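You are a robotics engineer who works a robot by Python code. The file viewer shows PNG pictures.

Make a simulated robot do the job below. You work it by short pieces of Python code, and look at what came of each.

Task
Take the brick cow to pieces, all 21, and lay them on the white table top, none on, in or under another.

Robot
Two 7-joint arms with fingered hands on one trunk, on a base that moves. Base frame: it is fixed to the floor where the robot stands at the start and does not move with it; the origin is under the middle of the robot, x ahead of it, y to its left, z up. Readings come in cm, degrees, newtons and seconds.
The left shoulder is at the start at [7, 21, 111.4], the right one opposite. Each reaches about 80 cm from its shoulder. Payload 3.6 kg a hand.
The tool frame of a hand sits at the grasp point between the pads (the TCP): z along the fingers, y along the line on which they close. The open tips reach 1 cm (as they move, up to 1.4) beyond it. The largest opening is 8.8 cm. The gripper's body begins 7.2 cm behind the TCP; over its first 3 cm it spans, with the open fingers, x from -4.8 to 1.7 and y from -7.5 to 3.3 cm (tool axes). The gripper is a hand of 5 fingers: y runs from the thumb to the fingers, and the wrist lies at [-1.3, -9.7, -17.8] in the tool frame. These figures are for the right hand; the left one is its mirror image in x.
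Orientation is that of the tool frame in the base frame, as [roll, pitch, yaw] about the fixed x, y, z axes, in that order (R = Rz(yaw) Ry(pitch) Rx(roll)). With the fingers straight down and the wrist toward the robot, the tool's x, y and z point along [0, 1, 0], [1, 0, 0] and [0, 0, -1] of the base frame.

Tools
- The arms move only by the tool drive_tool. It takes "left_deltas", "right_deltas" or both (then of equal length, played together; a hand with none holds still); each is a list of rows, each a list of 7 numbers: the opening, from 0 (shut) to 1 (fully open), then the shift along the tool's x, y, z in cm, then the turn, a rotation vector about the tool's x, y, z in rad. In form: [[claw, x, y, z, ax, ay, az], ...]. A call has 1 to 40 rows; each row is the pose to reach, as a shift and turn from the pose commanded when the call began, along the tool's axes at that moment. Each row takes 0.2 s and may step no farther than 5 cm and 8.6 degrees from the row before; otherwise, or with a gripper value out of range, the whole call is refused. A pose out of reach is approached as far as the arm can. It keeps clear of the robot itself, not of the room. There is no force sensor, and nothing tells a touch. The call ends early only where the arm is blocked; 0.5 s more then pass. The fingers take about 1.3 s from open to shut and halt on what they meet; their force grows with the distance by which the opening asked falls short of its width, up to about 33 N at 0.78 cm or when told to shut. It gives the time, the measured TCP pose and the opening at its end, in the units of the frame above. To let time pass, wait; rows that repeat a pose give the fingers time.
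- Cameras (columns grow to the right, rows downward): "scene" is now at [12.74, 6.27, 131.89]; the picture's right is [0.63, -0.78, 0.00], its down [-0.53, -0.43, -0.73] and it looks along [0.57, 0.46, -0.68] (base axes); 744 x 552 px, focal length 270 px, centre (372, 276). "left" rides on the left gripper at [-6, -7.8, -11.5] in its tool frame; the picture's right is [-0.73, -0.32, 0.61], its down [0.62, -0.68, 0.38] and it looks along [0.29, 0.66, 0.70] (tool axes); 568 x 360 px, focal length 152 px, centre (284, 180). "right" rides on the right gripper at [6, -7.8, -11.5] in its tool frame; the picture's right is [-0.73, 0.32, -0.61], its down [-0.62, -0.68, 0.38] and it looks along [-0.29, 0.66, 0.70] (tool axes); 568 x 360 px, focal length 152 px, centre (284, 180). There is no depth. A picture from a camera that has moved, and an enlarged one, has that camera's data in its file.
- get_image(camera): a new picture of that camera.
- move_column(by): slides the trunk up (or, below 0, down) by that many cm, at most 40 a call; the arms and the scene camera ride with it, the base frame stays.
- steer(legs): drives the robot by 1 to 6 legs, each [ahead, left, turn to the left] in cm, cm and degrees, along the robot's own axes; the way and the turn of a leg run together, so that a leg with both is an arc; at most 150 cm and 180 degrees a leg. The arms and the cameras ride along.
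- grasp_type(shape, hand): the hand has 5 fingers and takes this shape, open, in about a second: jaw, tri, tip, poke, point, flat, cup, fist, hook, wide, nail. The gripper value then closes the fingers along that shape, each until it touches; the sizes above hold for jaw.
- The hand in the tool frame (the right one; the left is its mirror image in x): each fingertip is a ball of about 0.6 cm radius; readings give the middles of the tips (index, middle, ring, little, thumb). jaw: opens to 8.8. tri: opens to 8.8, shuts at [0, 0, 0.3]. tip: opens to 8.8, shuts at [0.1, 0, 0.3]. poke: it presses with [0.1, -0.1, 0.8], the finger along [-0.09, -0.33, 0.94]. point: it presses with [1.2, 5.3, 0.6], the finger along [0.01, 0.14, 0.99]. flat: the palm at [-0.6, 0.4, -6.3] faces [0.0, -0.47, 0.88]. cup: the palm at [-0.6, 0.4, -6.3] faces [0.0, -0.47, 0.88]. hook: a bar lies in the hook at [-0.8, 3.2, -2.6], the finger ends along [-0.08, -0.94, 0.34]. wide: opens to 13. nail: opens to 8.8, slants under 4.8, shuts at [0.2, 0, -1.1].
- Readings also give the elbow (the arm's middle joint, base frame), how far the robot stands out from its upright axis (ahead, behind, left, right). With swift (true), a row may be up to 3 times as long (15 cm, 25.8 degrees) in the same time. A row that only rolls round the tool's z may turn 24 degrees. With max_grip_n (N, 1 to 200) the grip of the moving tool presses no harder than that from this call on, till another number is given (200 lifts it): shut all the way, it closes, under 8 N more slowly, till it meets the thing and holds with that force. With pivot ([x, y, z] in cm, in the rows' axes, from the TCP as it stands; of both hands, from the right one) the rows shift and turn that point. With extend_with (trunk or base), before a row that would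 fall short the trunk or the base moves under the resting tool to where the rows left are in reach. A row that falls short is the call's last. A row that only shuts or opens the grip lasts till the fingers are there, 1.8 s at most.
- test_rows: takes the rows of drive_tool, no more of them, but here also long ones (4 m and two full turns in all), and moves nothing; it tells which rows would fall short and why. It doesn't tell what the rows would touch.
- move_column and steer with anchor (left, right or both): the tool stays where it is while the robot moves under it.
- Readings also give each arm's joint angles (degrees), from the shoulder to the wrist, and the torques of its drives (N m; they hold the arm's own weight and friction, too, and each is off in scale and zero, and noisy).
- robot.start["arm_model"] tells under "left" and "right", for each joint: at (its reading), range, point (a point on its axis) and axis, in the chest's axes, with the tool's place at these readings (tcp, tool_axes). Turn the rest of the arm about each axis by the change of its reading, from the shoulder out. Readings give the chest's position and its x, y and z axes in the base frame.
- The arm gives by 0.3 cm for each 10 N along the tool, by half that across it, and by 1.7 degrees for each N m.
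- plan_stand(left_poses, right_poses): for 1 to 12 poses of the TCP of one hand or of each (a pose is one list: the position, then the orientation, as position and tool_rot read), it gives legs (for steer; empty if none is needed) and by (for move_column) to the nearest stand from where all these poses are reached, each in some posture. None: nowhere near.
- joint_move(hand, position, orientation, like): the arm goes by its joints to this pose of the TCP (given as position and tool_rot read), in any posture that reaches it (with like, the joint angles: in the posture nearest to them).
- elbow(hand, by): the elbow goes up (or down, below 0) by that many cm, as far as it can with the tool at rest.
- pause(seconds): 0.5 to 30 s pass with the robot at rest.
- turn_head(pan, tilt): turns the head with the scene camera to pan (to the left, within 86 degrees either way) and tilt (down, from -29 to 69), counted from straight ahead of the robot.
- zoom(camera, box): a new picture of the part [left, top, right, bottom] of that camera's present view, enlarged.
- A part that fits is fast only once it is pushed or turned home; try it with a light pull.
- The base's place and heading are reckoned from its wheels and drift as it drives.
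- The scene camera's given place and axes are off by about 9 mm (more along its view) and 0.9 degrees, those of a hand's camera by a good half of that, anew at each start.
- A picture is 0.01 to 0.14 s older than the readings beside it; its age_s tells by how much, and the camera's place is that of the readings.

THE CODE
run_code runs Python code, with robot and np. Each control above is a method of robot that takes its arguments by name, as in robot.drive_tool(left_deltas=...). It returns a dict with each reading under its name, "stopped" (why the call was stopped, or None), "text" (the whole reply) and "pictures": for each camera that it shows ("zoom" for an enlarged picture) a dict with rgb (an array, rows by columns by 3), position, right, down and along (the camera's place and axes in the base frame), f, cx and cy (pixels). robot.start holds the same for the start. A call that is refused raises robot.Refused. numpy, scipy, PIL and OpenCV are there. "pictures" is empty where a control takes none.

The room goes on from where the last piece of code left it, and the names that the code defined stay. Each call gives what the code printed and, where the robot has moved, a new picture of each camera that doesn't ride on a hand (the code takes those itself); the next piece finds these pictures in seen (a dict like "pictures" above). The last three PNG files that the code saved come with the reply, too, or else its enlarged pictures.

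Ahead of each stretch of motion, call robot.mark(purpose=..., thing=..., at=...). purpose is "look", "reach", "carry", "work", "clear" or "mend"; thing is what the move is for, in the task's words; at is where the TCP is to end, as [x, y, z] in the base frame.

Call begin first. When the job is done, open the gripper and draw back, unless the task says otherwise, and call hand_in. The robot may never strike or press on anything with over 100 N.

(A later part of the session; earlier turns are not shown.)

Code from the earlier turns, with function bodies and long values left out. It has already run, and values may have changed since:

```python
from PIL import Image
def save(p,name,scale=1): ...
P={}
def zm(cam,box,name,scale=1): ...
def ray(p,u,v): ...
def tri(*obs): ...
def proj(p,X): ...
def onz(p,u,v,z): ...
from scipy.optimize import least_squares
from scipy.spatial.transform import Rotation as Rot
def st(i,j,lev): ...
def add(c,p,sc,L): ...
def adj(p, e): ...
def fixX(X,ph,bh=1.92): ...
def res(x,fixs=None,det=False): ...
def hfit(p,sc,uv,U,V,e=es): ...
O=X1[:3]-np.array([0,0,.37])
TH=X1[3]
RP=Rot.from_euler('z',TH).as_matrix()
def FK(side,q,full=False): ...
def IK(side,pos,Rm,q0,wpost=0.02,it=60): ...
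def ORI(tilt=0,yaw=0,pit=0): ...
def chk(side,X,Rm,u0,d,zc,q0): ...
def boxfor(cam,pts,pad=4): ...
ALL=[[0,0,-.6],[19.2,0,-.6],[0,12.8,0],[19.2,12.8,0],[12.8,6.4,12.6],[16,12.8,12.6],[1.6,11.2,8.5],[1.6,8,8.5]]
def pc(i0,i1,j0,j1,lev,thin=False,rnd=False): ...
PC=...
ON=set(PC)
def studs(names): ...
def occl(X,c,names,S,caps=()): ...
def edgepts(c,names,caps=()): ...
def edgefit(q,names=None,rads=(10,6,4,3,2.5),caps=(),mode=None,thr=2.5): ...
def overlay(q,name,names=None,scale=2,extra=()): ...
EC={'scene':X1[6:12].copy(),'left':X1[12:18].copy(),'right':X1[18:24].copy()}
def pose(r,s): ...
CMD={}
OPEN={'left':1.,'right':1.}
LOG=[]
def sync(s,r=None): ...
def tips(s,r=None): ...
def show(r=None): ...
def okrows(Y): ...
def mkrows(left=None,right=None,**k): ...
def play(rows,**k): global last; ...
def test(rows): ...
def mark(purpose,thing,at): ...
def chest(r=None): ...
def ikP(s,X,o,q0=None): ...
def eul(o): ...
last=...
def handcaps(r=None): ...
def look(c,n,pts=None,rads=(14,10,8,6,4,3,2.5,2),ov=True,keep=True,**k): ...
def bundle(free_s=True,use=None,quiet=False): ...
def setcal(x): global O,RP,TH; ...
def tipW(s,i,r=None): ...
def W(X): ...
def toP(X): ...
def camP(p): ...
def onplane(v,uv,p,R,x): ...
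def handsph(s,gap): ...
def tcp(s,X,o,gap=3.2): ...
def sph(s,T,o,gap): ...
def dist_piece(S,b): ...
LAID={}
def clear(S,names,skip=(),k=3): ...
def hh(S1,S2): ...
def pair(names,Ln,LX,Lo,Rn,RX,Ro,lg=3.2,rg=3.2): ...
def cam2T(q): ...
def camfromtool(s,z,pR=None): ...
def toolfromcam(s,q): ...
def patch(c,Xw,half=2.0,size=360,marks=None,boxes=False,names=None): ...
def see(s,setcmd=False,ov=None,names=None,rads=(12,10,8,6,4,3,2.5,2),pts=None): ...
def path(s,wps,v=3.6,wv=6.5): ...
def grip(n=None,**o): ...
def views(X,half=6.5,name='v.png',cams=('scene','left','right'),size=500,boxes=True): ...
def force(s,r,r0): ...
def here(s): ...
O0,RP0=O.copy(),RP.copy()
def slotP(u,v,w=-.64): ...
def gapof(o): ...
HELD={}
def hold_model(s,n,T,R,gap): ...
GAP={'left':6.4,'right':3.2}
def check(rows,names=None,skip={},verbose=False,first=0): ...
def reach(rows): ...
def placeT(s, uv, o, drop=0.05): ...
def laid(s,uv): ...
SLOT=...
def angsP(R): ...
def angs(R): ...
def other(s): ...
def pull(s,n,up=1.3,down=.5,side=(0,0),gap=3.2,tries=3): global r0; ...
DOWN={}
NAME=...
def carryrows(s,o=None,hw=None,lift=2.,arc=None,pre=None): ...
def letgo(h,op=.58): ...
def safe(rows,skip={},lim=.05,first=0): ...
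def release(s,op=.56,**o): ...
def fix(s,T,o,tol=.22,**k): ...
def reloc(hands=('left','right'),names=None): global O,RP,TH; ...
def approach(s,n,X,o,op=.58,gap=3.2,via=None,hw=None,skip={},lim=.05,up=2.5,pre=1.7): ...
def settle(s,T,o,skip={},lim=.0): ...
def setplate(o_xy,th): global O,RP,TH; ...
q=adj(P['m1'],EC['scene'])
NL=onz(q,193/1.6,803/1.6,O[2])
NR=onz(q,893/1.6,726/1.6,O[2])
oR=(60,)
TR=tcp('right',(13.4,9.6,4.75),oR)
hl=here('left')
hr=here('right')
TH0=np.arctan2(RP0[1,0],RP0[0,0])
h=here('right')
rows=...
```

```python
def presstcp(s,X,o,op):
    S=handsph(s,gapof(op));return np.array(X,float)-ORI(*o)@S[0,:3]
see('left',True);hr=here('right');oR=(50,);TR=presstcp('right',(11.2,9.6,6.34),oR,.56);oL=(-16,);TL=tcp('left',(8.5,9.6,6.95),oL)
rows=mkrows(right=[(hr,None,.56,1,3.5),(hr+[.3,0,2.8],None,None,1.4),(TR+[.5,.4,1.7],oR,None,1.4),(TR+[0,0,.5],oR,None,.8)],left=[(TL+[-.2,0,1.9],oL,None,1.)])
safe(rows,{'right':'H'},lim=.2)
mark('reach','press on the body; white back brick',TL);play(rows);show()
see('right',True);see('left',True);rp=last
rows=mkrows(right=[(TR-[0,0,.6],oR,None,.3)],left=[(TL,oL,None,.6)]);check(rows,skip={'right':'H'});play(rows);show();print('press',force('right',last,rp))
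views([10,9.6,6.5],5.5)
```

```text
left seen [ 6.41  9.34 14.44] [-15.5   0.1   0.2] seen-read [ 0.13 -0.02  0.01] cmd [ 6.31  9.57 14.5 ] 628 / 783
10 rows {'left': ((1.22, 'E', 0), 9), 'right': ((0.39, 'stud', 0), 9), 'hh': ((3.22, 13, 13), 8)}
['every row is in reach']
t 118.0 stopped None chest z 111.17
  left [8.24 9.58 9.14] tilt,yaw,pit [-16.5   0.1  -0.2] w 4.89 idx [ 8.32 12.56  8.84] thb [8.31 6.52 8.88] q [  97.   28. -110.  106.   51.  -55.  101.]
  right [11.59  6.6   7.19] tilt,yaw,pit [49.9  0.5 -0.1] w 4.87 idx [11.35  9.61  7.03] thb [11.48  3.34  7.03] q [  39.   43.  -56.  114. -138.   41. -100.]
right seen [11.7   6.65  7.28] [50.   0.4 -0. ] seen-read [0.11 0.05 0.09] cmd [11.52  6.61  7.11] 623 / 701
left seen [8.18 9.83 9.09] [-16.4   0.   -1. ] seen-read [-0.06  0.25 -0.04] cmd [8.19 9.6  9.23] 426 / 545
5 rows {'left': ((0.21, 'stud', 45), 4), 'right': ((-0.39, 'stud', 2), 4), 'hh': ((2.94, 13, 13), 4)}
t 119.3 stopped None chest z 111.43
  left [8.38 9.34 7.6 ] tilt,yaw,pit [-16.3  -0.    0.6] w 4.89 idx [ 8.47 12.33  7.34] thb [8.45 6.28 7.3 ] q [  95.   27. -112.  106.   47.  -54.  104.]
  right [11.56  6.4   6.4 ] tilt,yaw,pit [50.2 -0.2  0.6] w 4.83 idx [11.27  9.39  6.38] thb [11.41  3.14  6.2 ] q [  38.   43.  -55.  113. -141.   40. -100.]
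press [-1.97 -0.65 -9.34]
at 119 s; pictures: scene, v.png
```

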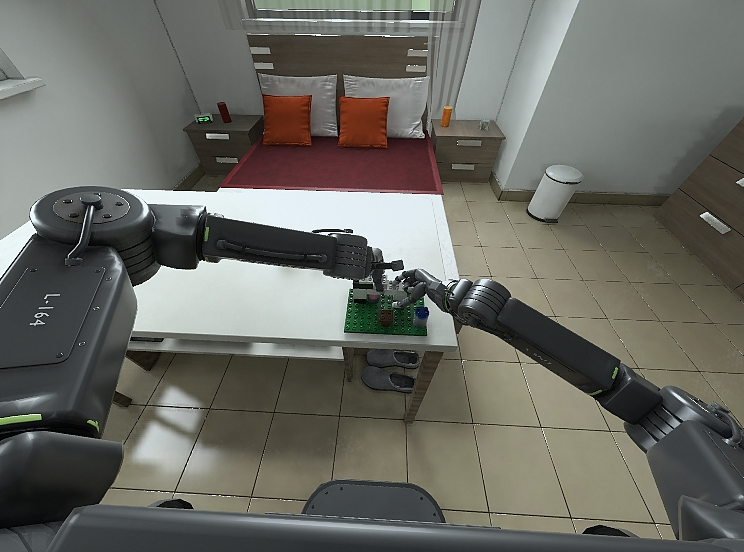

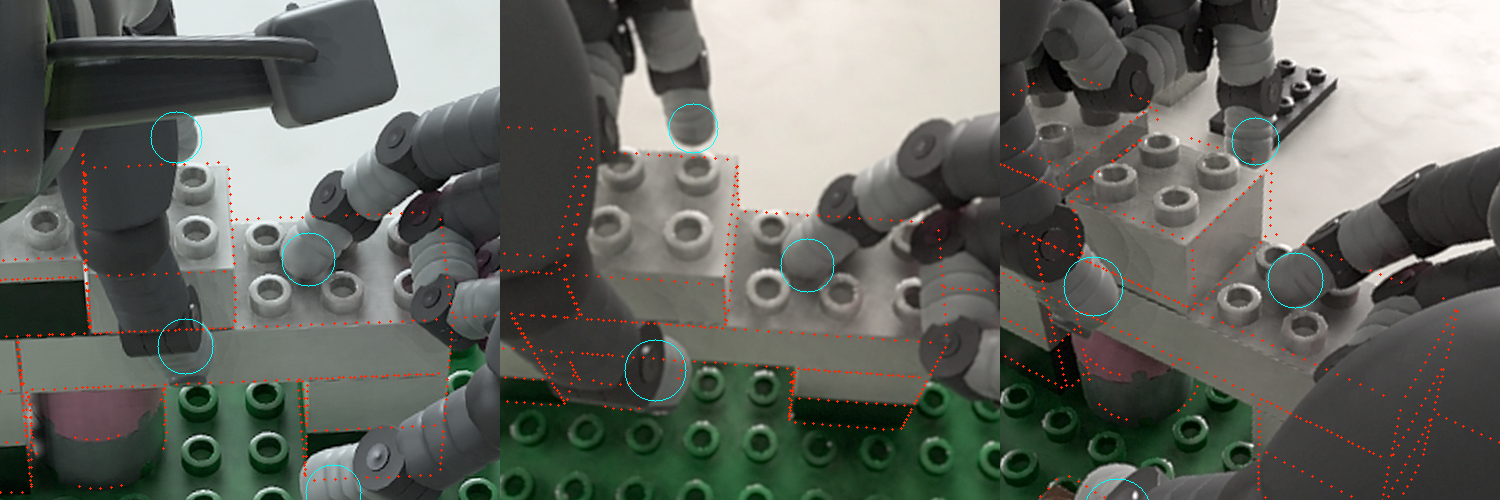

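```python
def priorfit(q0,inf,Tp):
    # refit the matched edges, trusting the readings for height and lean (the plate can only slide and turn)
    X,tg,nr=inf['X'],inf['tg'],inf['nr']
    def mv(e):
        R=Rot.from_rotvec(e[:3]).as_matrix();r=dict(q0);r['position']=Tp+R@(q0['position']-Tp)+e[3:6]
        for k in ('right','down','along'): r[k]=R@q0[k]
        return r
    sg=.5*np.sqrt(len(X)/25)
    f=lambda e:np.r_[((proj(mv(e),X)-tg)*nr).sum(1)/sg,e[:2]/np.radians(.12),e[2]/.2,e[3:5]/3,e[5]/.08]
    return mv(least_squares(f,np.zeros(6)).x)
def see(s,setcmd=False,ov=None,names=None,rads=(12,10,8,6,4,3,2.5,2),pts=None):
    z=robot.zoom(camera=s,box=boxfor(s,ALL if pts is None else pts))['pictures']['zoom'];rd=toP(pose(last,s)[0])
    q0=camP(camfromtool(s,z));q,inf=edgefit(q0,names=names,rads=rads,caps=handcaps());q=priorfit(q0,inf,rd);T,R=toolfromcam(s,q)
    print(s,'seen',T,angsP(R).round(1),'seen-read',T-rd,'cmd',toP(CMD[s][0]),inf['n'],'/',inf['N'])
    if inf['n']<.6*inf['N']: overlay(q,'bad.png',names=names);raise RuntimeError('poor fit')
    if setcmd: CMD[s]=(W(T),RP@R)
    if ov: overlay(q,ov,names=names,extra=[(t,.6) for s_ in('left','right') for t in tips(s_)[[0,4]]])
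    return T,R
see('left',ov='o.png');see('right');print(force('left',last,rp))
```

```text
left seen [8.35 9.39 7.51] [-16.3  -0.1   0.4] seen-read [-0.03  0.05 -0.09] cmd [8.39 9.6  7.33] 390 / 509
right seen [11.65  6.61  6.48] [50.2 -0.3  0.6] seen-read [0.09 0.21 0.08] cmd [11.52  6.61  6.01] 554 / 644
[ 0.86  0.68 -1.15]
at 119 s; pictures: o.png
```

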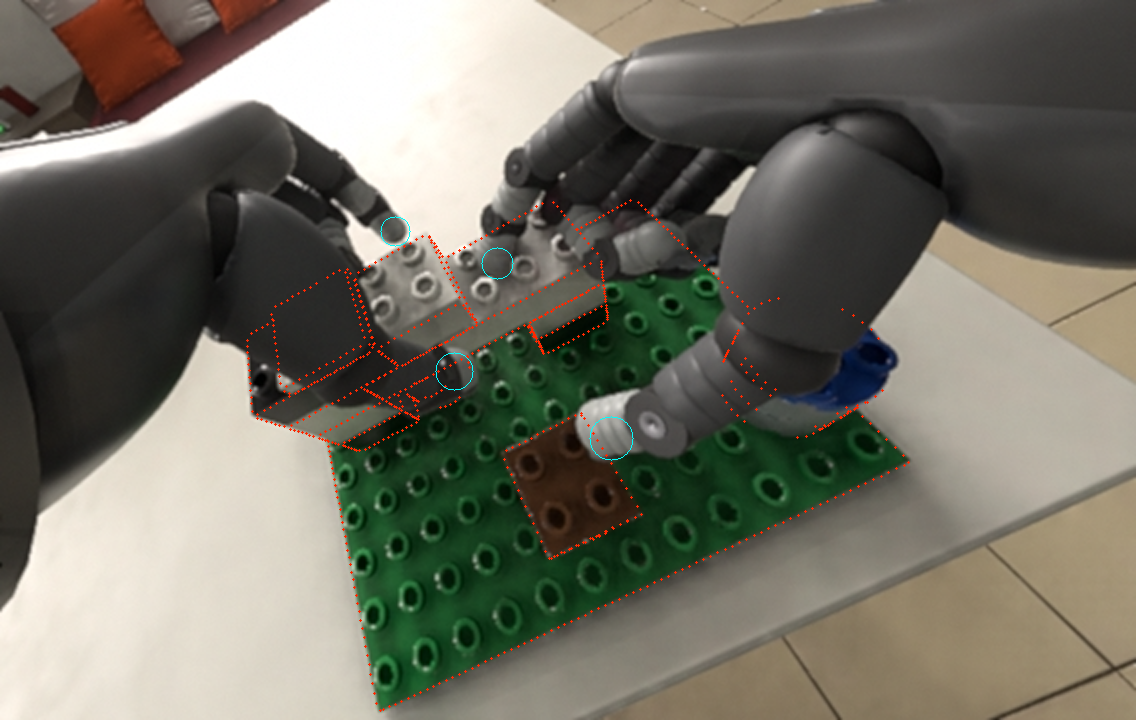

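```python
def closeon(s,T,o,n=20,**k):
    see(s,True,**k);r=mkrows(**{s:[(T,o,None,.8,1)]})[s];y=r[-1].copy();y[0]=0
    play({s:np.vstack([r,y])},max_grip_n=n)
closeon('left',TL,oL);show()
pull('left','E',up=1.3,down=.4);DOWN['right']+=.6
views([9,9.6,6.5],6)
```

```text
left seen [8.35 9.39 7.5 ] [-16.3  -0.1   0.4] seen-read [-0.03  0.05 -0.09] cmd [8.39 9.6  7.33] 384 / 516
t 121.1 stopped None chest z 111.42
  left [8.4  9.59 7.43] tilt,yaw,pit [-15.8   0.1   0.6] w 2.52 idx [ 8.46 11.44  7.13] thb [8.46 7.56 7.33] q [  95.   27. -112.  105.   47.  -54.  103.]
  right [11.45  6.47  6.59] tilt,yaw,pit [50.2 -0.1  1. ] w 4.87 idx [11.21  9.53  6.46] thb [11.31  3.21  6.37] q [  38.   43.  -55.  113. -141.   40. -100.]
pull 0 F [ 1.56  2.64 -1.93] holder [-1.01  2.03 -7.66] lag [ 0.07 -0.09  0.09] w 2.17
t 123.5 stopped None chest z 111.38
  left [8.32 9.69 8.54] tilt,yaw,pit [-15.8   0.1   0.6] w 2.17 idx [ 8.59 11.53  8.14] thb [8.58 7.77 8.38] q [  96.   27. -111.  105.   49.  -54.  102.]
  right [11.6   6.46  6.47] tilt,yaw,pit [50.4 -0.2  1.4] w 4.87 idx [11.34  9.63  6.32] thb [11.45  3.2   6.22] q [  37.   43.  -55.  113. -141.   39. -100.]
at 123 s; pictures: scene, v.png
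```

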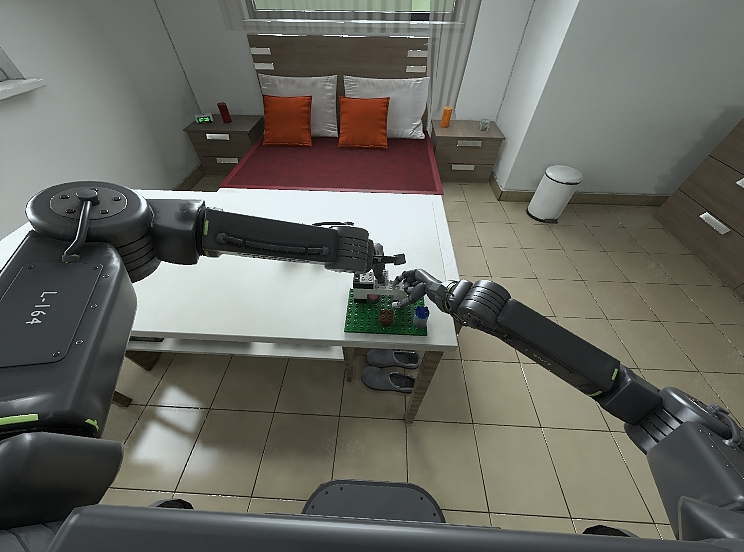

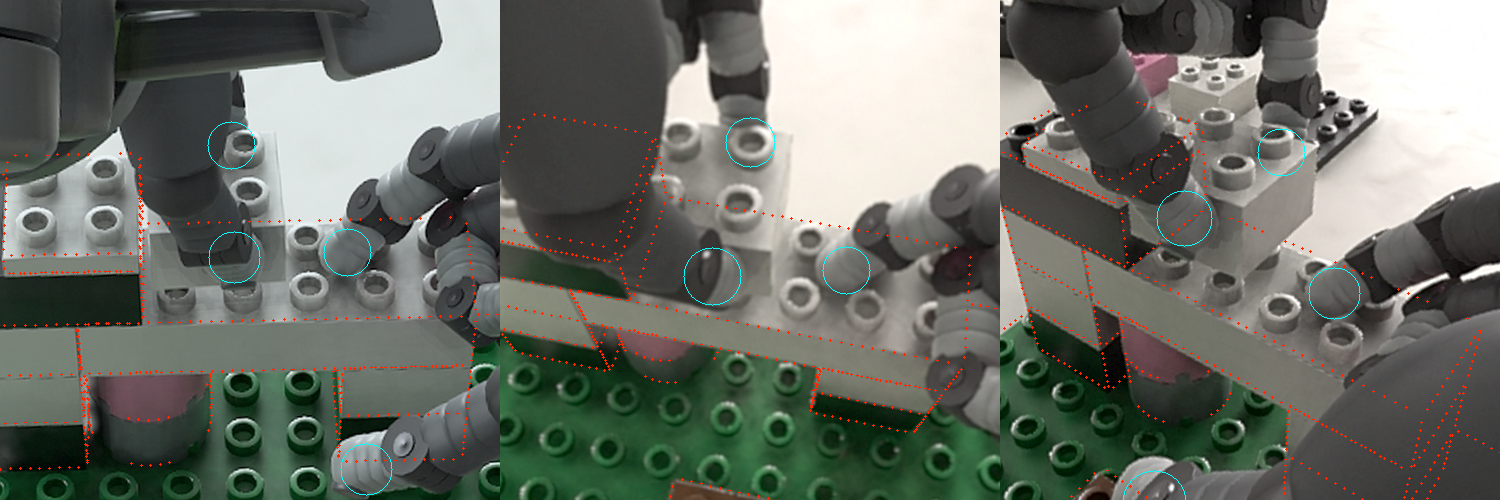

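```python
def hold_model(s,n,T,R,gap):
    b=PC[n];g=lambda k:np.linspace(b['lo'][k],b['hi'][k],int((b['hi'][k]-b['lo'][k])/.8)+2);c=(b['lo']+b['hi'])/2
    pts=np.array([[u,v,w] for u in g(0) for v in g(1) for w in(b['lo'][2],b['hi'][2]) if not b['rnd'] or np.hypot(u-c[0],v-c[1])<1.75])
    HELD[s]=(n,(pts-T)@R,gap,(np.r_[c[:2],b['lo'][2]]-T)@R)
def check(rows,names=None,skip={},first=0):
    names=sorted(ON) if names is None else names;n=len(next(iter(rows.values())));worst={};Z={};m=3
    for s in('left','right'):
        Y=np.vstack([np.r_[OPEN[s],np.zeros(6)],rows[s] if s in rows else np.tile(np.r_[OPEN[s],np.zeros(6)],(n,1))]);t=np.arange(1,(n+2)*m+1)/m
        y=np.array([np.interp(t,np.arange(n+1),Y[:,k]) for k in range(7)]).T;y[:,0]=Y[np.minimum(np.ceil(t-1e-9).astype(int),n),0]
        f=np.zeros(6)
        for i in range(len(y)): f=f+.4*(y[i,1:]-f);y[i,1:]=f
        Z[s]=y
    for i in range(first*m,(n+2)*m):
        SS={}
        for s in('left','right'):
            p,R=CMD[s];y=Z[s][i];d=R@y[1:4];p=p+d;R=R@Rot.from_rotvec(y[4:]).as_matrix();o=y[0]
            g=gapof(o) if o>0 else GAP[s];S=sph(s,toP(p),RP.T@R,g);SS[s]=S
            if s in rows and np.linalg.norm(d)>1.3*(s in skip):
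                c=clear(S,names,'',1)[0]
                if s not in worst or c<worst[s][0]: worst[s]=(c,round(i/m,1))
            if s in HELD and s in rows and np.linalg.norm(d[:2])>.7:
                H=np.c_[toP(p)+HELD[s][1]@(RP.T@R).T,np.zeros(len(HELD[s][1]))];c=[x for x in clear(H,names,'',2) if x[1]!='table'][0]
                if s+'load' not in worst or c<worst[s+'load'][0]: worst[s+'load']=(c,round(i/m,1))
        c=hh(SS['left'],SS['right'])
        if 'hh' not in worst or c<worst['hh'][0]: worst['hh']=(c,round(i/m,1))
        for s in HELD:
            p,R=CMD[s];y=Z[s][i];H=np.c_[toP(p+R@y[1:4])+HELD[s][1]@(RP.T@R@Rot.from_rotvec(y[4:]).as_matrix()).T,np.zeros(len(HELD[s][1]))];c=hh(H,SS[other(s)])
            if i>=m and('load-hand' not in worst or c<worst['load-hand'][0]): worst['load-hand']=(c,round(i/m,1))
    print(n,'rows',worst);return worst
def safe(rows,skip={},lim=.3,first=0,loadlim=1.2):
    w=check(rows,skip=skip,first=first);ok=reach(rows)
    for k,v in w.items():
        need=loadlim if k.endswith('load') else(.05 if v[0][1]=='table' else lim)
        if v[0][0]<need: ok=False;print('too close',k,v)
    if not ok: raise RuntimeError('not safe')
def carryrows(s,o=None,hw=None,clearw=None,shift=(0,0),via=None):
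    n=HELD[s][0];o0=tuple(angs(CMD[s][1]).round(1));o=o0 if o is None else o
    T=placeT(s,SLOT[n],o);h=here(s);bot=(h+HELD[s][1]@(RP.T@CMD[s][1]).T)[:,2].min()
    top=max(PC[k]['hi'][2] for k in ON)+.36 if clearw is None else clearw;top=max(top,1.7)
    hz=h[2]+max(top+2.2-bot,1.5);a=np.r_[h[:2]+shift,hz-.4];m=np.r_[h[:2]*.5+T[:2]*.5,hz] if via is None else np.r_[via,hz]
    wp=[(a,None,None,1.6),(m,None,None),(T+[0,0,3],o,None),(T,o,None,1.1)]
    return mkrows(**{s:wp},**({other(s):hw} if hw else {})),T
T0=here('left')-[0,0,1.3];hold_model('left','E',T0+[0,0,.1],ORI(-16),3.2)
SLOT.update(E=(-3,18.5),R=(-8.5,18.5),S=(-14,18.5),T=(-19.5,18.5),D=(8,25),G=(14.5,25),I=(8.5,18.7),J=(14,18.7))
reloc()
pair(sorted(ON),'G',(3.0,9.6,6.45),(-62,),'D',(4.1,9.6,8.02),(22,))
oR=(22,);TR=tcp('right',(4.1,9.6,8.02),oR);hr=here('right')
rows,T=carryrows('left',o=(-20,),shift=(.3,0),via=(3.5,16.5),hw=[(hr+[0,0,2.2],None,None,1,3),(hr+[0,.5,3.5],None,None,1,3),(TR+[3,-.5,3.6],(30,),None,2),(TR+[.4,0,2.2],oR,None,1.6)]);safe(rows,{'right':'H','left':'E'})
```

```text
left seen [8.39 9.69 8.53] [-15.8  -0.1   0.6] seen-read [ 0.06 -0.   -0.01] cmd [8.39 9.6  8.63] 452 / 582
right seen [11.57  6.56  6.48] [50.5 -0.1  1.4] seen-read [-0.02  0.1   0.01] cmd [11.52  6.61  5.61] 588 / 690
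plate moved from start [0.17 0.68 0.  ] -0.12
G (3.0, 9.6, 6.45) (-62,) [(0.3, 'I', 0), (0.46, 'G', 3), (0.73, 'D', 13)] | D (4.1, 9.6, 8.02) (22,) [(0.07, 'G', 0), (0.36, 'stud', 13), (0.62, 'D', 3)] | hands (0.61, 13, 13)
11 rows {'hh': ((3.16, 0, 4), 0.0), 'load-hand': ((2.08, 66, 3), 1.0), 'left': ((0.87, 'table', 13), 12.7), 'right': ((0.37, 'stud', 0), 2.3), 'leftload': ((1.77, 'stud', 4), 3.0)}
['every row is in reach']
at 123 s; pictures: scene, 329_zoom.png, 331_zoom.png
```

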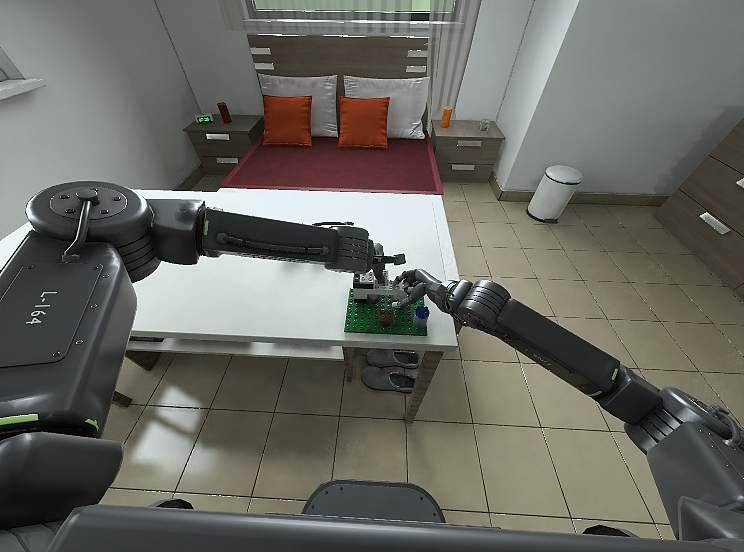

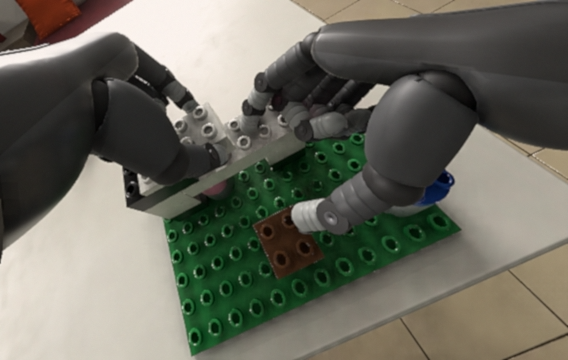

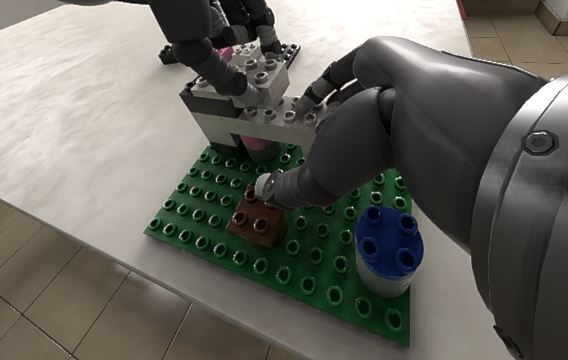

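```python
mark('carry',NAME['E']+' to the table top',T);play(rows);show();reloc(('right',))
release('left')
oL=(-62,);TL=tcp('left',(3.0,9.6,6.45),oL);h=here('left')
rows=mkrows(left=[(h+[0,0,3],None,None,1.6),((-4,13,7.5),(-42,),None),(TL+[-2.6,0,.6],oL,None,2)]);safe(rows,{'left':'E'})
mark('reach','hold the '+NAME['G'],TL);play(rows);show();see('left');views([3,9.6,6.5],6)
```

```text
t 126.9 stopped None chest z 111.36
  left [-3.02 18.09  1.41] tilt,yaw,pit [-19.8   0.    0.5] w 2.17 idx [-2.73 19.92  1.02] thb [-2.86 16.12  1.23] q [  86.   36. -112.   85.   55.  -31.   80.]
  right [ 4.55  9.55 10.37] tilt,yaw,pit [21.8 -0.2 -0.1] w 4.86 idx [ 4.44 12.72 10.03] thb [ 4.5   6.29 10.16] q [  66.   24.  -73.  104. -142.   74.  -96.]
right seen [ 4.62  9.48 10.47] [21.7 -0.2 -0.1] seen-read [ 0.08 -0.07  0.11] cmd [ 4.65  9.6  10.59] 572 / 649
plate moved from start [0.09 0.75 0.  ] -0.13
9 rows {'hh': ((4.04, 13, 13), 10.7), 'left': ((1.03, 'laidE', 0), 1.3)}
['every row is in reach']
t 131.1 stopped None chest z 110.97
  left [-0.18  9.5   7.25] tilt,yaw,pit [-61.7  -0.3   0. ] w 5.14 idx [ 0.25 12.55  7.01] thb [0.09 6.33 7.11] q [ 67.  55. -92. 103.  56.  -5.  87.]
  right [ 4.64  9.39 10.43] tilt,yaw,pit [21.8 -0.2 -0.1] w 4.86 idx [ 4.53 12.56 10.09] thb [ 4.59  6.12 10.22] q [  67.   24.  -73.  104. -141.   74.  -96.]
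left seen [0.01 9.56 7.23] [-61.8  -0.6   0.1] seen-read [ 0.2   0.07 -0.03] cmd [0.05 9.6  7.24] 618 / 783
at 131 s; pictures: scene, v.png
```

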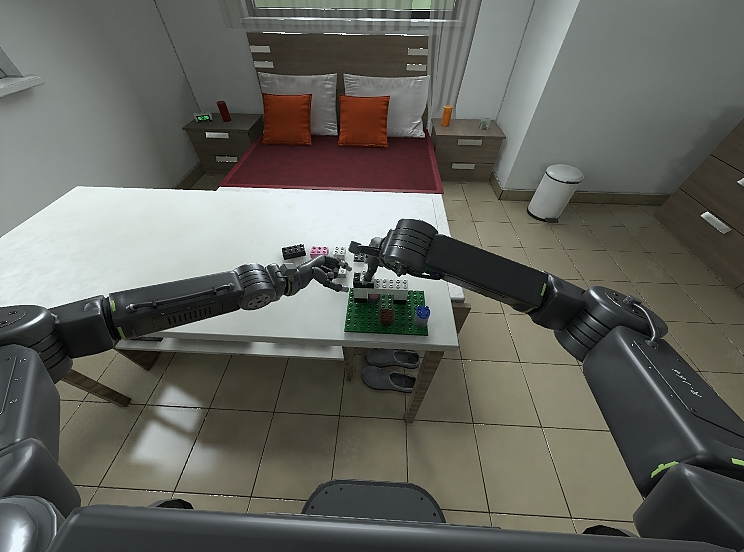

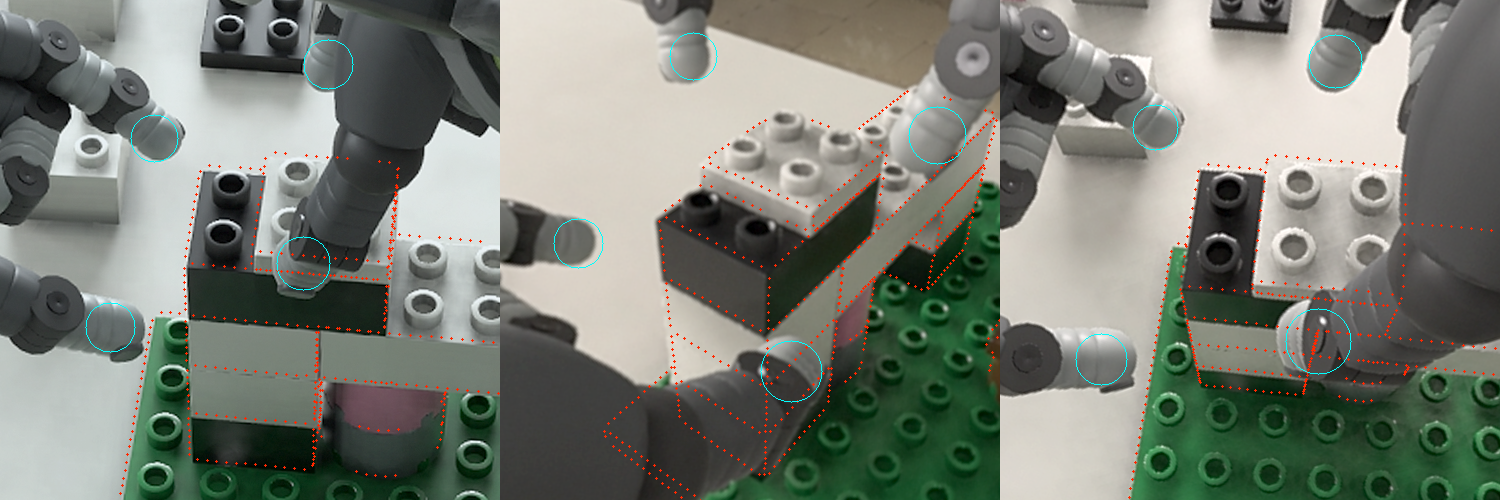

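```python
def closeboth(tg,n=20,**k):
    w={}
    for s,(T,o) in tg.items(): see(s,True,**k);w[s]=[(T,o,None,.8,1)]
    r=mkrows(**w);play({s:np.vstack([Y,np.r_[0,Y[-1,1:]]]) for s,Y in r.items()},max_grip_n=n)
TR=tcp('right',(4.1,9.6,7.87),oR);print(TR)
see('left',True);see('right',True)
rows=mkrows(left=[(TL,oL,None,.9)],right=[(TR,oR,None,.8)]);safe(rows,lim=.15)
mark('reach',NAME['D']+', with the rump brick held',TR);play(rows)
closeboth({'left':(TL,oL),'right':(TR,oR)},18);GAP.update(left=3.2,right=3.2);show();views([3.8,9.6,7],4)
```

```text
[4.25 9.6  8.24]
left seen [0.01 9.56 7.23] [-61.8  -0.6   0.1] seen-read [ 0.2   0.07 -0.03] cmd [0.05 9.6  7.24] 627 / 782
right seen [ 4.62  9.49 10.45] [21.8 -0.1 -0.1] seen-read [-0.02  0.1   0.02] cmd [ 4.72  9.53 10.59] 543 / 621
3 rows {'left': ((0.79, 'G', 0), 1.3), 'right': ((0.78, 'D', 0), 2.3), 'hh': ((0.58, 13, 13), 4.7)}
['every row is in reach']
left seen [2.56 9.8  6.67] [-62.2  -0.   -0. ] seen-read [-0.08  0.18 -0.03] cmd [2.65 9.6  6.64] 454 / 553
right seen [4.3  9.58 8.35] [21.7 -0.2 -0. ] seen-read [-0.05  0.09  0.14] cmd [4.25 9.6  8.24] 422 / 491
t 134.3 stopped None chest z 110.87
  left [2.72 9.55 6.65] tilt,yaw,pit [-61.8   0.6   0.3] w 2.21 idx [ 2.91 11.18  6.51] thb [2.98 7.42 6.52] q [ 56.  51. -80. 104.  48. -12.  91.]
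  right [3.98 9.5  8.05] tilt,yaw,pit [22.3  0.5 -0.3] w 2.5 idx [ 3.53 11.35  7.84] thb [4.   7.42 7.92] q [  69.   24.  -79.  102. -141.   68.  -92.]
at 134 s; pictures: scene, v.png
```

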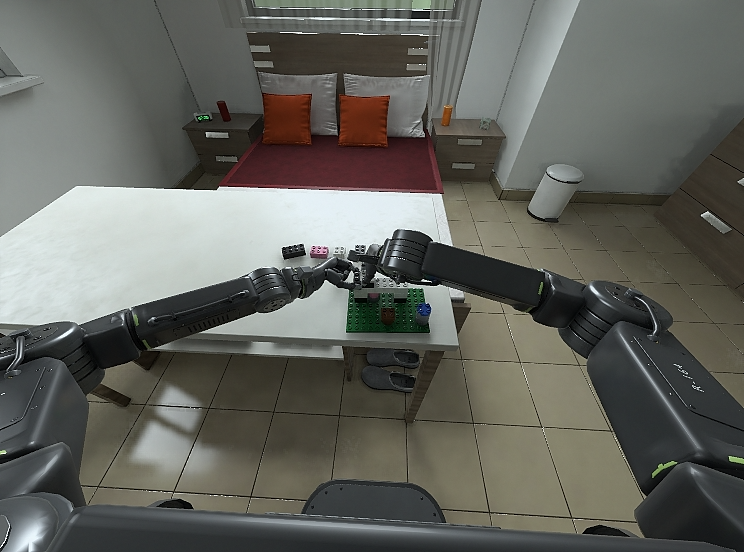

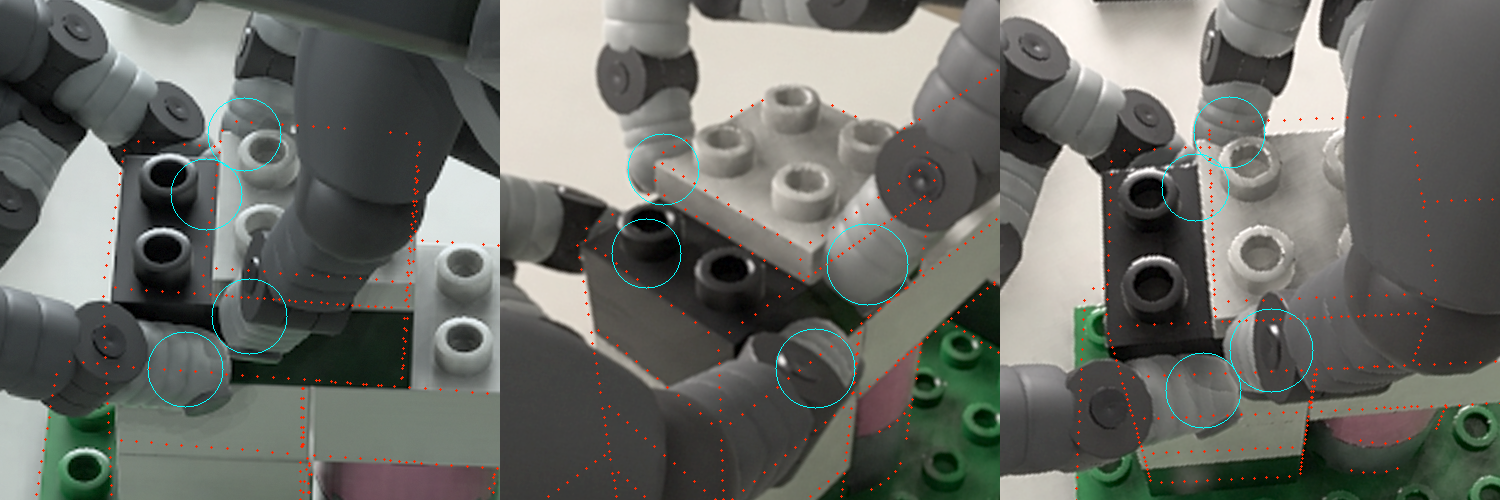

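```python
reloc();show();print(last['right_fingertips'],last['left_fingertips'])
ims=[np.hstack([patch(c,tipW(s,i),1.8,400,boxes=True)[0] for c,s,i in L]) for L in((('left','right',0),('scene','right',0),('right','right',0)),(('left','right',4),('scene','right',4),('right','right',4)))]
Image.fromarray(np.vstack(ims)).save('tips.png')
```

```text
left seen [2.76 9.73 6.64] [-61.8  -2.6   0.4] seen-read [ 0.04  0.18 -0.01] cmd [2.65 9.6  6.64] 496 / 587
right seen [4.11 9.64 8.23] [22.3 -2.4 -0.3] seen-read [0.13 0.14 0.18] cmd [4.25 9.6  8.24] 469 / 534
plate moved from start [0.15 0.92 0.  ] 2.94
t 134.3 stopped None chest z 110.87
  left [2.81 9.74 6.65] tilt,yaw,pit [-61.8  -2.5   0.3] w 2.21 idx [ 3.09 11.36  6.51] thb [2.95 7.6  6.52] q [ 56.  51. -80. 104.  48. -12.  91.]
  right [4.06 9.62 8.05] tilt,yaw,pit [22.3 -2.6 -0.3] w 2.5 idx [ 3.72 11.5   7.84] thb [3.97 7.55 7.92] q [  69.   24.  -79.  102. -141.   68.  -92.]
[[0.32, 1.85, 0.35], [-0.71, -0.33, -4.58], [-2.11, -0.59, -5.05], [-3.09, -0.57, -5.64], [-0.05, -2.06, 0.13]] [[0.03, 1.62, 0.25], [0.7, -0.32, -4.6], [2.09, -0.56, -5.04], [3.05, -0.54, -5.56], [-0.01, -2.12, 0.26]]
at 134 s; pictures: tips.png
```

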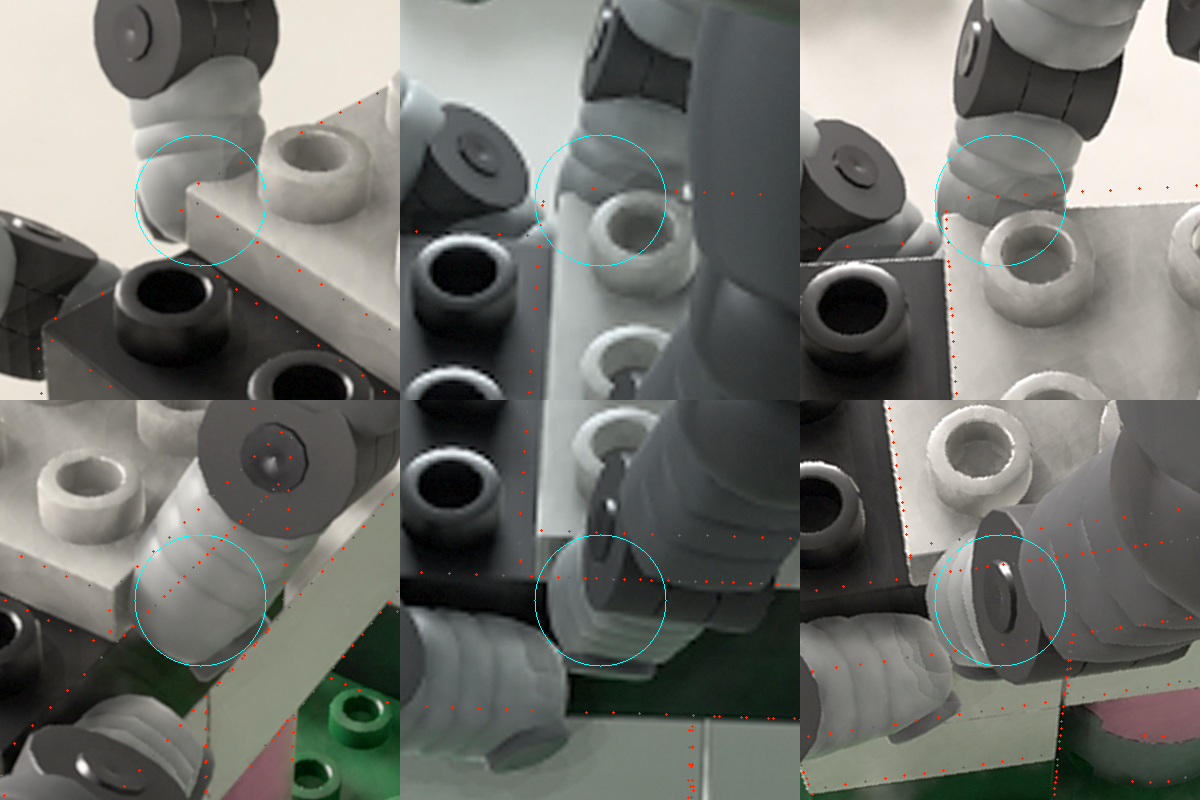

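```python
pull('right','D',up=1.3,down=.5)
views([3.8,9.6,7.5],5)
```

```text
pull 0 F [-0.7  -1.16  1.33] holder [ 0.35 -0.21 -8.92] lag [0.08 0.13 0.09] w 2.43
t 135.8 stopped None chest z 110.93
  left [2.84 9.74 6.42] tilt,yaw,pit [-62.   -2.6   0.6] w 2.2 idx [ 3.12 11.36  6.29] thb [3.08 7.53 6.44] q [ 56.  51. -80. 103.  48. -11.  90.]
  right [4.25 9.58 9.45] tilt,yaw,pit [22.3 -2.6 -0.2] w 2.43 idx [ 4.09 11.37  9.25] thb [3.59 7.66 9.35] q [  70.   24.  -78.  103. -140.   69.  -93.]
at 136 s; pictures: scene, v.png
```

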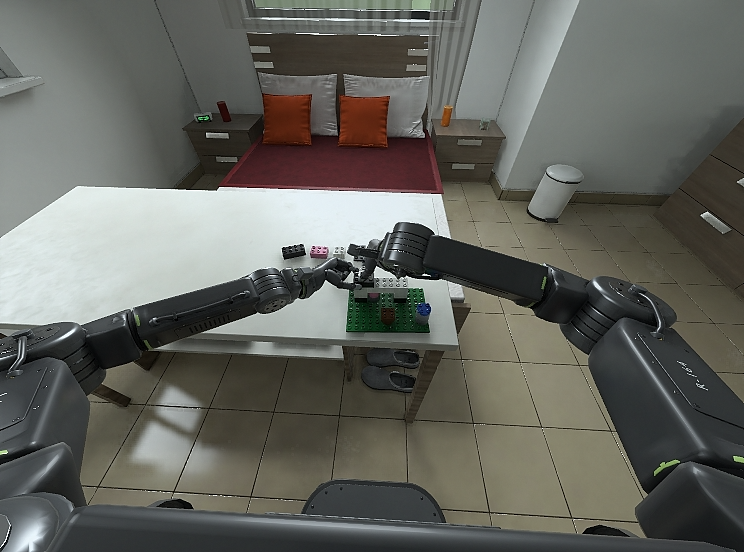

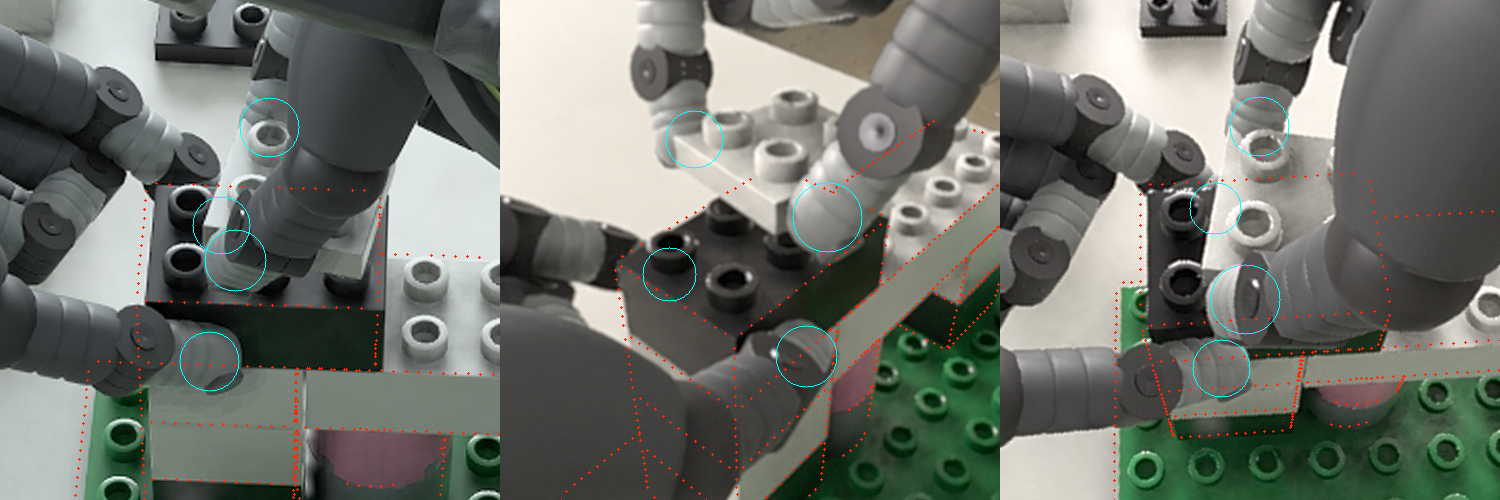

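```python
reloc()
oL=(-62,);TL=tcp('left',(3.1,9.6,4.6),oL)
rows,T=carryrows('right',o=(18,-3),hw=letgo('left',.56)+[(TL+[-.5,0,1.],oL,None,.7),(TL,oL,None,.5)]);safe(rows,{'right':'D','left':'G'})
mark('carry',NAME['D']+' to the table top',T);play(rows,max_grip_n=10);show();views(T-[0,0,.3],5,boxes=False)
```

```text
left seen [2.75 9.72 6.46] [-62.   -2.5   0.6] seen-read [-0.09 -0.02  0.04] cmd [2.74 9.8  6.14] 539 / 650
right seen [4.14 9.63 9.56] [22.2 -2.2 -0.1] seen-read [-0.12  0.05  0.11] cmd [4.33 9.71 9.54] 530 / 602
plate moved from start [0.24 0.88 0.  ] 2.67
9 rows {'hh': ((2.09, 3, 0), 0.0), 'load-hand': ((2.92, 10, 5), 1.3), 'right': ((0.12, 'table', 13), 10.7), 'rightload': ((2.22, 'stud', 2), 1.3), 'left': ((0.81, 'I', 13), 9.3)}
['every row is in reach']
t 138.1 stopped None chest z 111.13
  left [2.81 9.47 4.71] tilt,yaw,pit [-61.7   0.2   0. ] w 5.06 idx [ 3.18 12.49  4.48] thb [3.01 6.28 4.59] q [ 47.  49. -72. 104.  40. -15.  94.]
  right [ 7.64 24.27  0.39] tilt,yaw,pit [18.4 -2.5  0. ] w 2.62 idx [ 7.59 26.18  0.17] thb [ 7.49 22.25  0.06] q [  70.    8.  -82.   51. -127.   44. -122.]
at 138 s; pictures: scene, v.png
```

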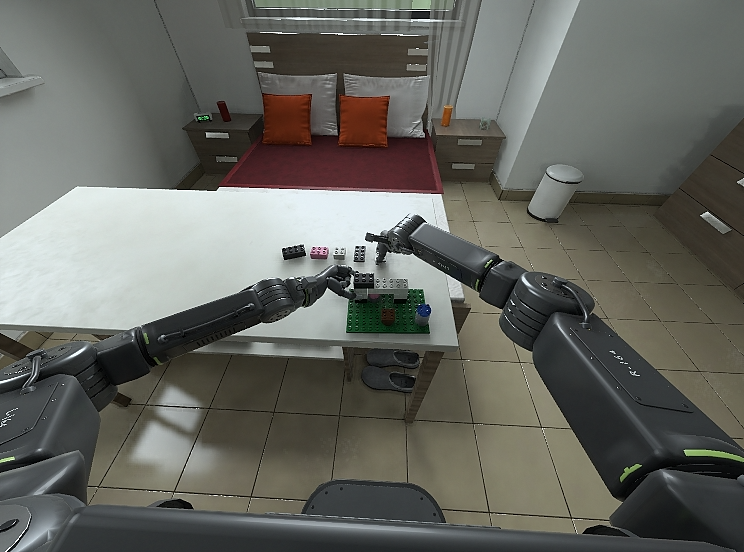

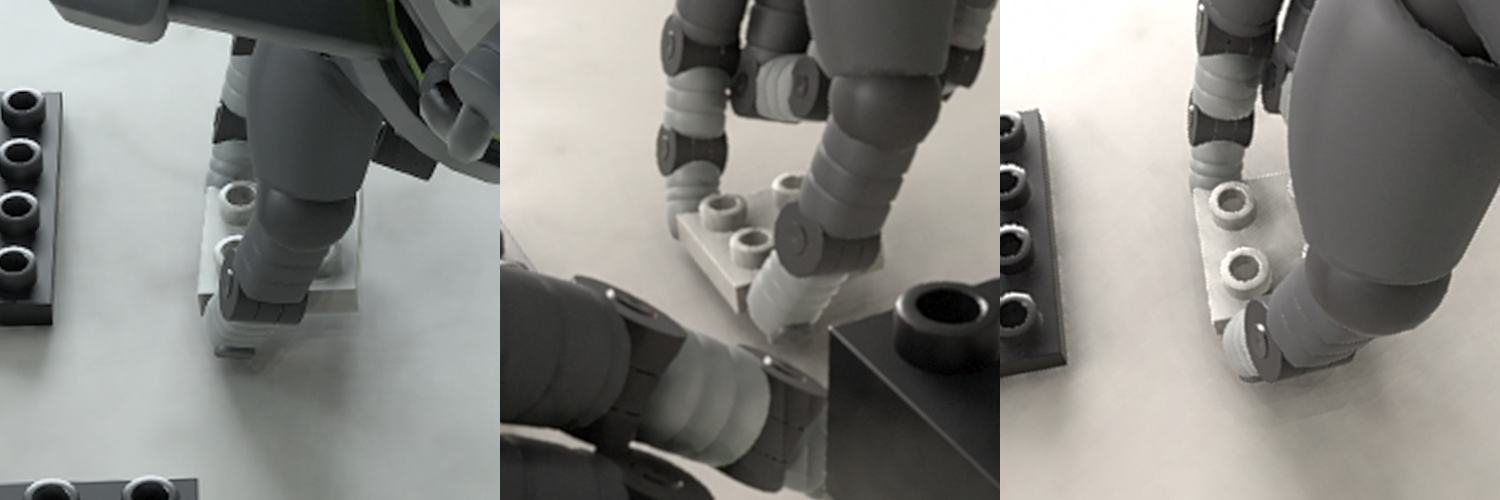

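```python
def relhold(s,Th,oh,op=.56,n=18,**k):
    h=other(s);nm=HELD[s][0];see(h,True,**k);r=mkrows(**{h:[(Th,oh,None,.8,1)]})[h];Y=np.vstack([r,np.r_[0,r[-1,1:]]]);Z=np.zeros_like(Y);Z[:,0]=op
    mark('clear','let go of the '+NAME[nm],here(s)+[0,0,2.5]);play({h:Y,s:Z},max_grip_n=n);laid(s,SLOT[nm]);GAP[h]=3.2
def approach(s,n,X,o,op=.56,gap=3.2,via=None,hw=None,skip=None,lim=.3,up=3,pre=1.9,T=None):
    T=tcp(s,X,o,gap)-[0,0,.12] if T is None else T;h=here(s);top=max(PC[k]['hi'][2] for k in ON)+.36;m=(h+T)/2;m[2]=max(top+2.2,6);d=np.array([np.sin(np.radians(o[0]))*.4,0,1.])
    wp=[(h+[0,0,up],None,None,1.6)]+([(m,None,op)] if via is None else via)+[(T+(pre+1.6)*d,o,op),(T+pre*d,o,op,1.8)]
    rows=mkrows(**{s:wp},**({other(s):hw} if hw else {}));safe(rows,{s:''} if skip is None else skip,lim)
    mark('reach',NAME[n],T);play(rows)
    return T
def descend(s,T,o,n=18,lim=.15,close=True,**k):
    see(s,True,**k);rows=mkrows(**{s:[(T,o,None,.8)]});w=check(rows)
    if min(v[0][0] for v in w.values())<lim: raise RuntimeError('tight')
    if close:
        Y=rows[s];rows={s:np.vstack([Y,np.r_[0,Y[-1,1:]]])};GAP[s]=3.2
    play(rows,max_grip_n=n)
relhold('right',TL,oL,n=20);show()
oR=(20,);TR=approach('right','G',(3.6,9.6,6.85),oR);reloc();descend('right',TR,oR,20);show();views([3.8,9.6,6],5)
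```

```text
left seen [2.78 9.51 4.73] [-61.8   0.2   0.2] seen-read [-0.03  0.04  0.02] cmd [2.75 9.6  4.79] 601 / 718
t 140.9 stopped None chest z 111.13
  left [2.79 9.68 4.8 ] tilt,yaw,pit [-62.2   0.4  -0. ] w 2.22 idx [ 3.08 11.41  4.62] thb [3.05 7.76 4.72] q [ 47.  49. -72. 103.  40. -14.  94.]
  right [ 7.66 24.26  0.41] tilt,yaw,pit [18.4 -2.4  0.1] w 5.0 idx [ 7.64 27.29 -0.02] thb [ 7.42 21.04  0.1 ] q [  70.    8.  -82.   51. -127.   44. -122.]
8 rows {'hh': ((2.49, 5, 0), 9.7), 'right': ((1.12, 'G', 0), 9.7)}
['every row is in reach']
left seen [2.82 9.67 4.75] [-62.3   0.7  -0. ] seen-read [ 0.01 -0.01 -0.06] cmd [2.75 9.6  4.79] 559 / 677
right seen [4.08 9.6  9.2 ] [20.3  0.8 -0.2] seen-read [-0.04  0.17  0.13] cmd [4.  9.6 9. ] 401 / 463
plate moved from start [0.24 0.76 0.  ] 2.24
right seen [4.08 9.59 9.19] [20.2  0.8 -0.1] seen-read [-0.03  0.08  0.13] cmd [3.98 9.68 9.  ] 390 / 471
3 rows {'right': ((0.59, 'stud', 31), 4.7), 'hh': ((0.82, 3, 0), 4.3)}
t 145.7 stopped None chest z 111.12
  left [2.76 9.74 4.8 ] tilt,yaw,pit [-62.2   0.9   0.1] w 2.18 idx [ 3.07 11.48  4.82] thb [3.19 7.64 4.8 ] q [ 47.  49. -72. 103.  40. -14.  94.]
  right [3.67 9.67 6.97] tilt,yaw,pit [20.2 -0.4  0.1] w 2.39 idx [ 3.47 11.49  6.68] thb [3.62 7.66 6.86] q [  70.   23.  -83.  101. -141.   67.  -92.]
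at 146 s; pictures: scene, v.png
```

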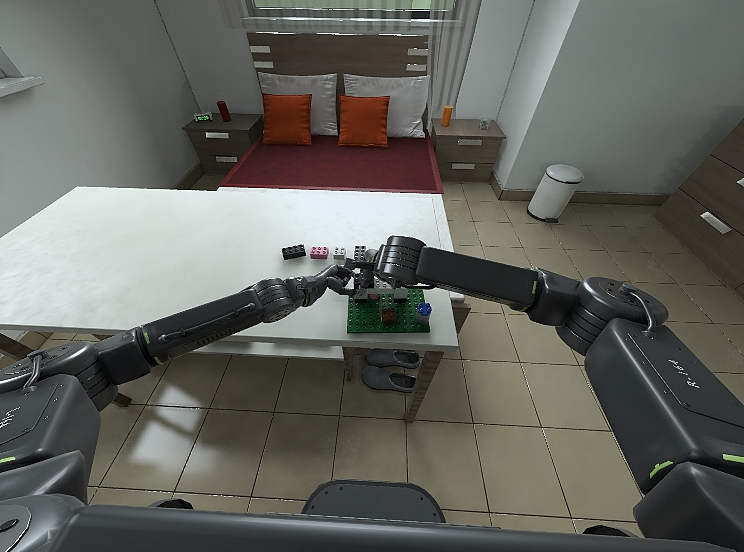

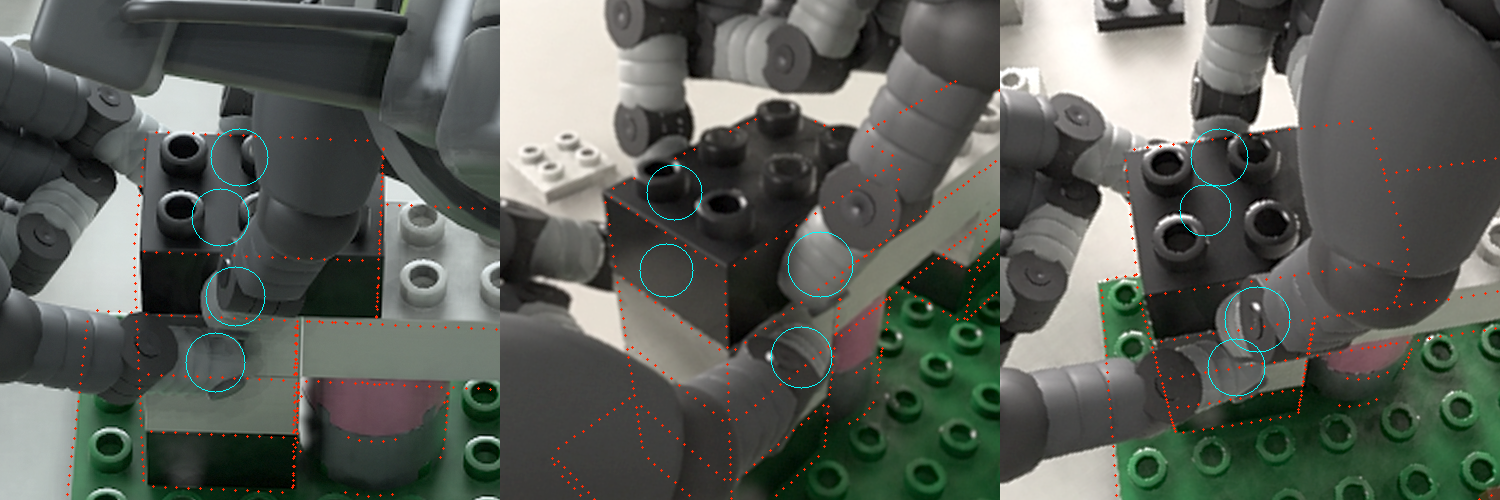

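```python
pull('right','G',up=1.4,down=.7)
views([4.2,9.6,6],6)
```

```text
pull 0 F [ 0.5   0.23 -1.44] holder [-0.77 -3.44 -8.55] lag [ 0.18 -0.28  0.12] w 2.22
t 148.0 stopped None chest z 110.95
  left [2.83 9.59 4.52] tilt,yaw,pit [-62.6   0.7   0.3] w 2.18 idx [ 3.2  11.33  4.56] thb [3.26 7.43 4.63] q [ 46.  49. -72. 102.  40. -13.  93.]
  right [3.55 9.88 8.38] tilt,yaw,pit [20.3 -0.3  0.2] w 2.22 idx [ 3.34 11.69  8.09] thb [3.5  7.87 8.26] q [  72.   23.  -82.  101. -140.   68.  -93.]
at 148 s; pictures: scene, v.png
```

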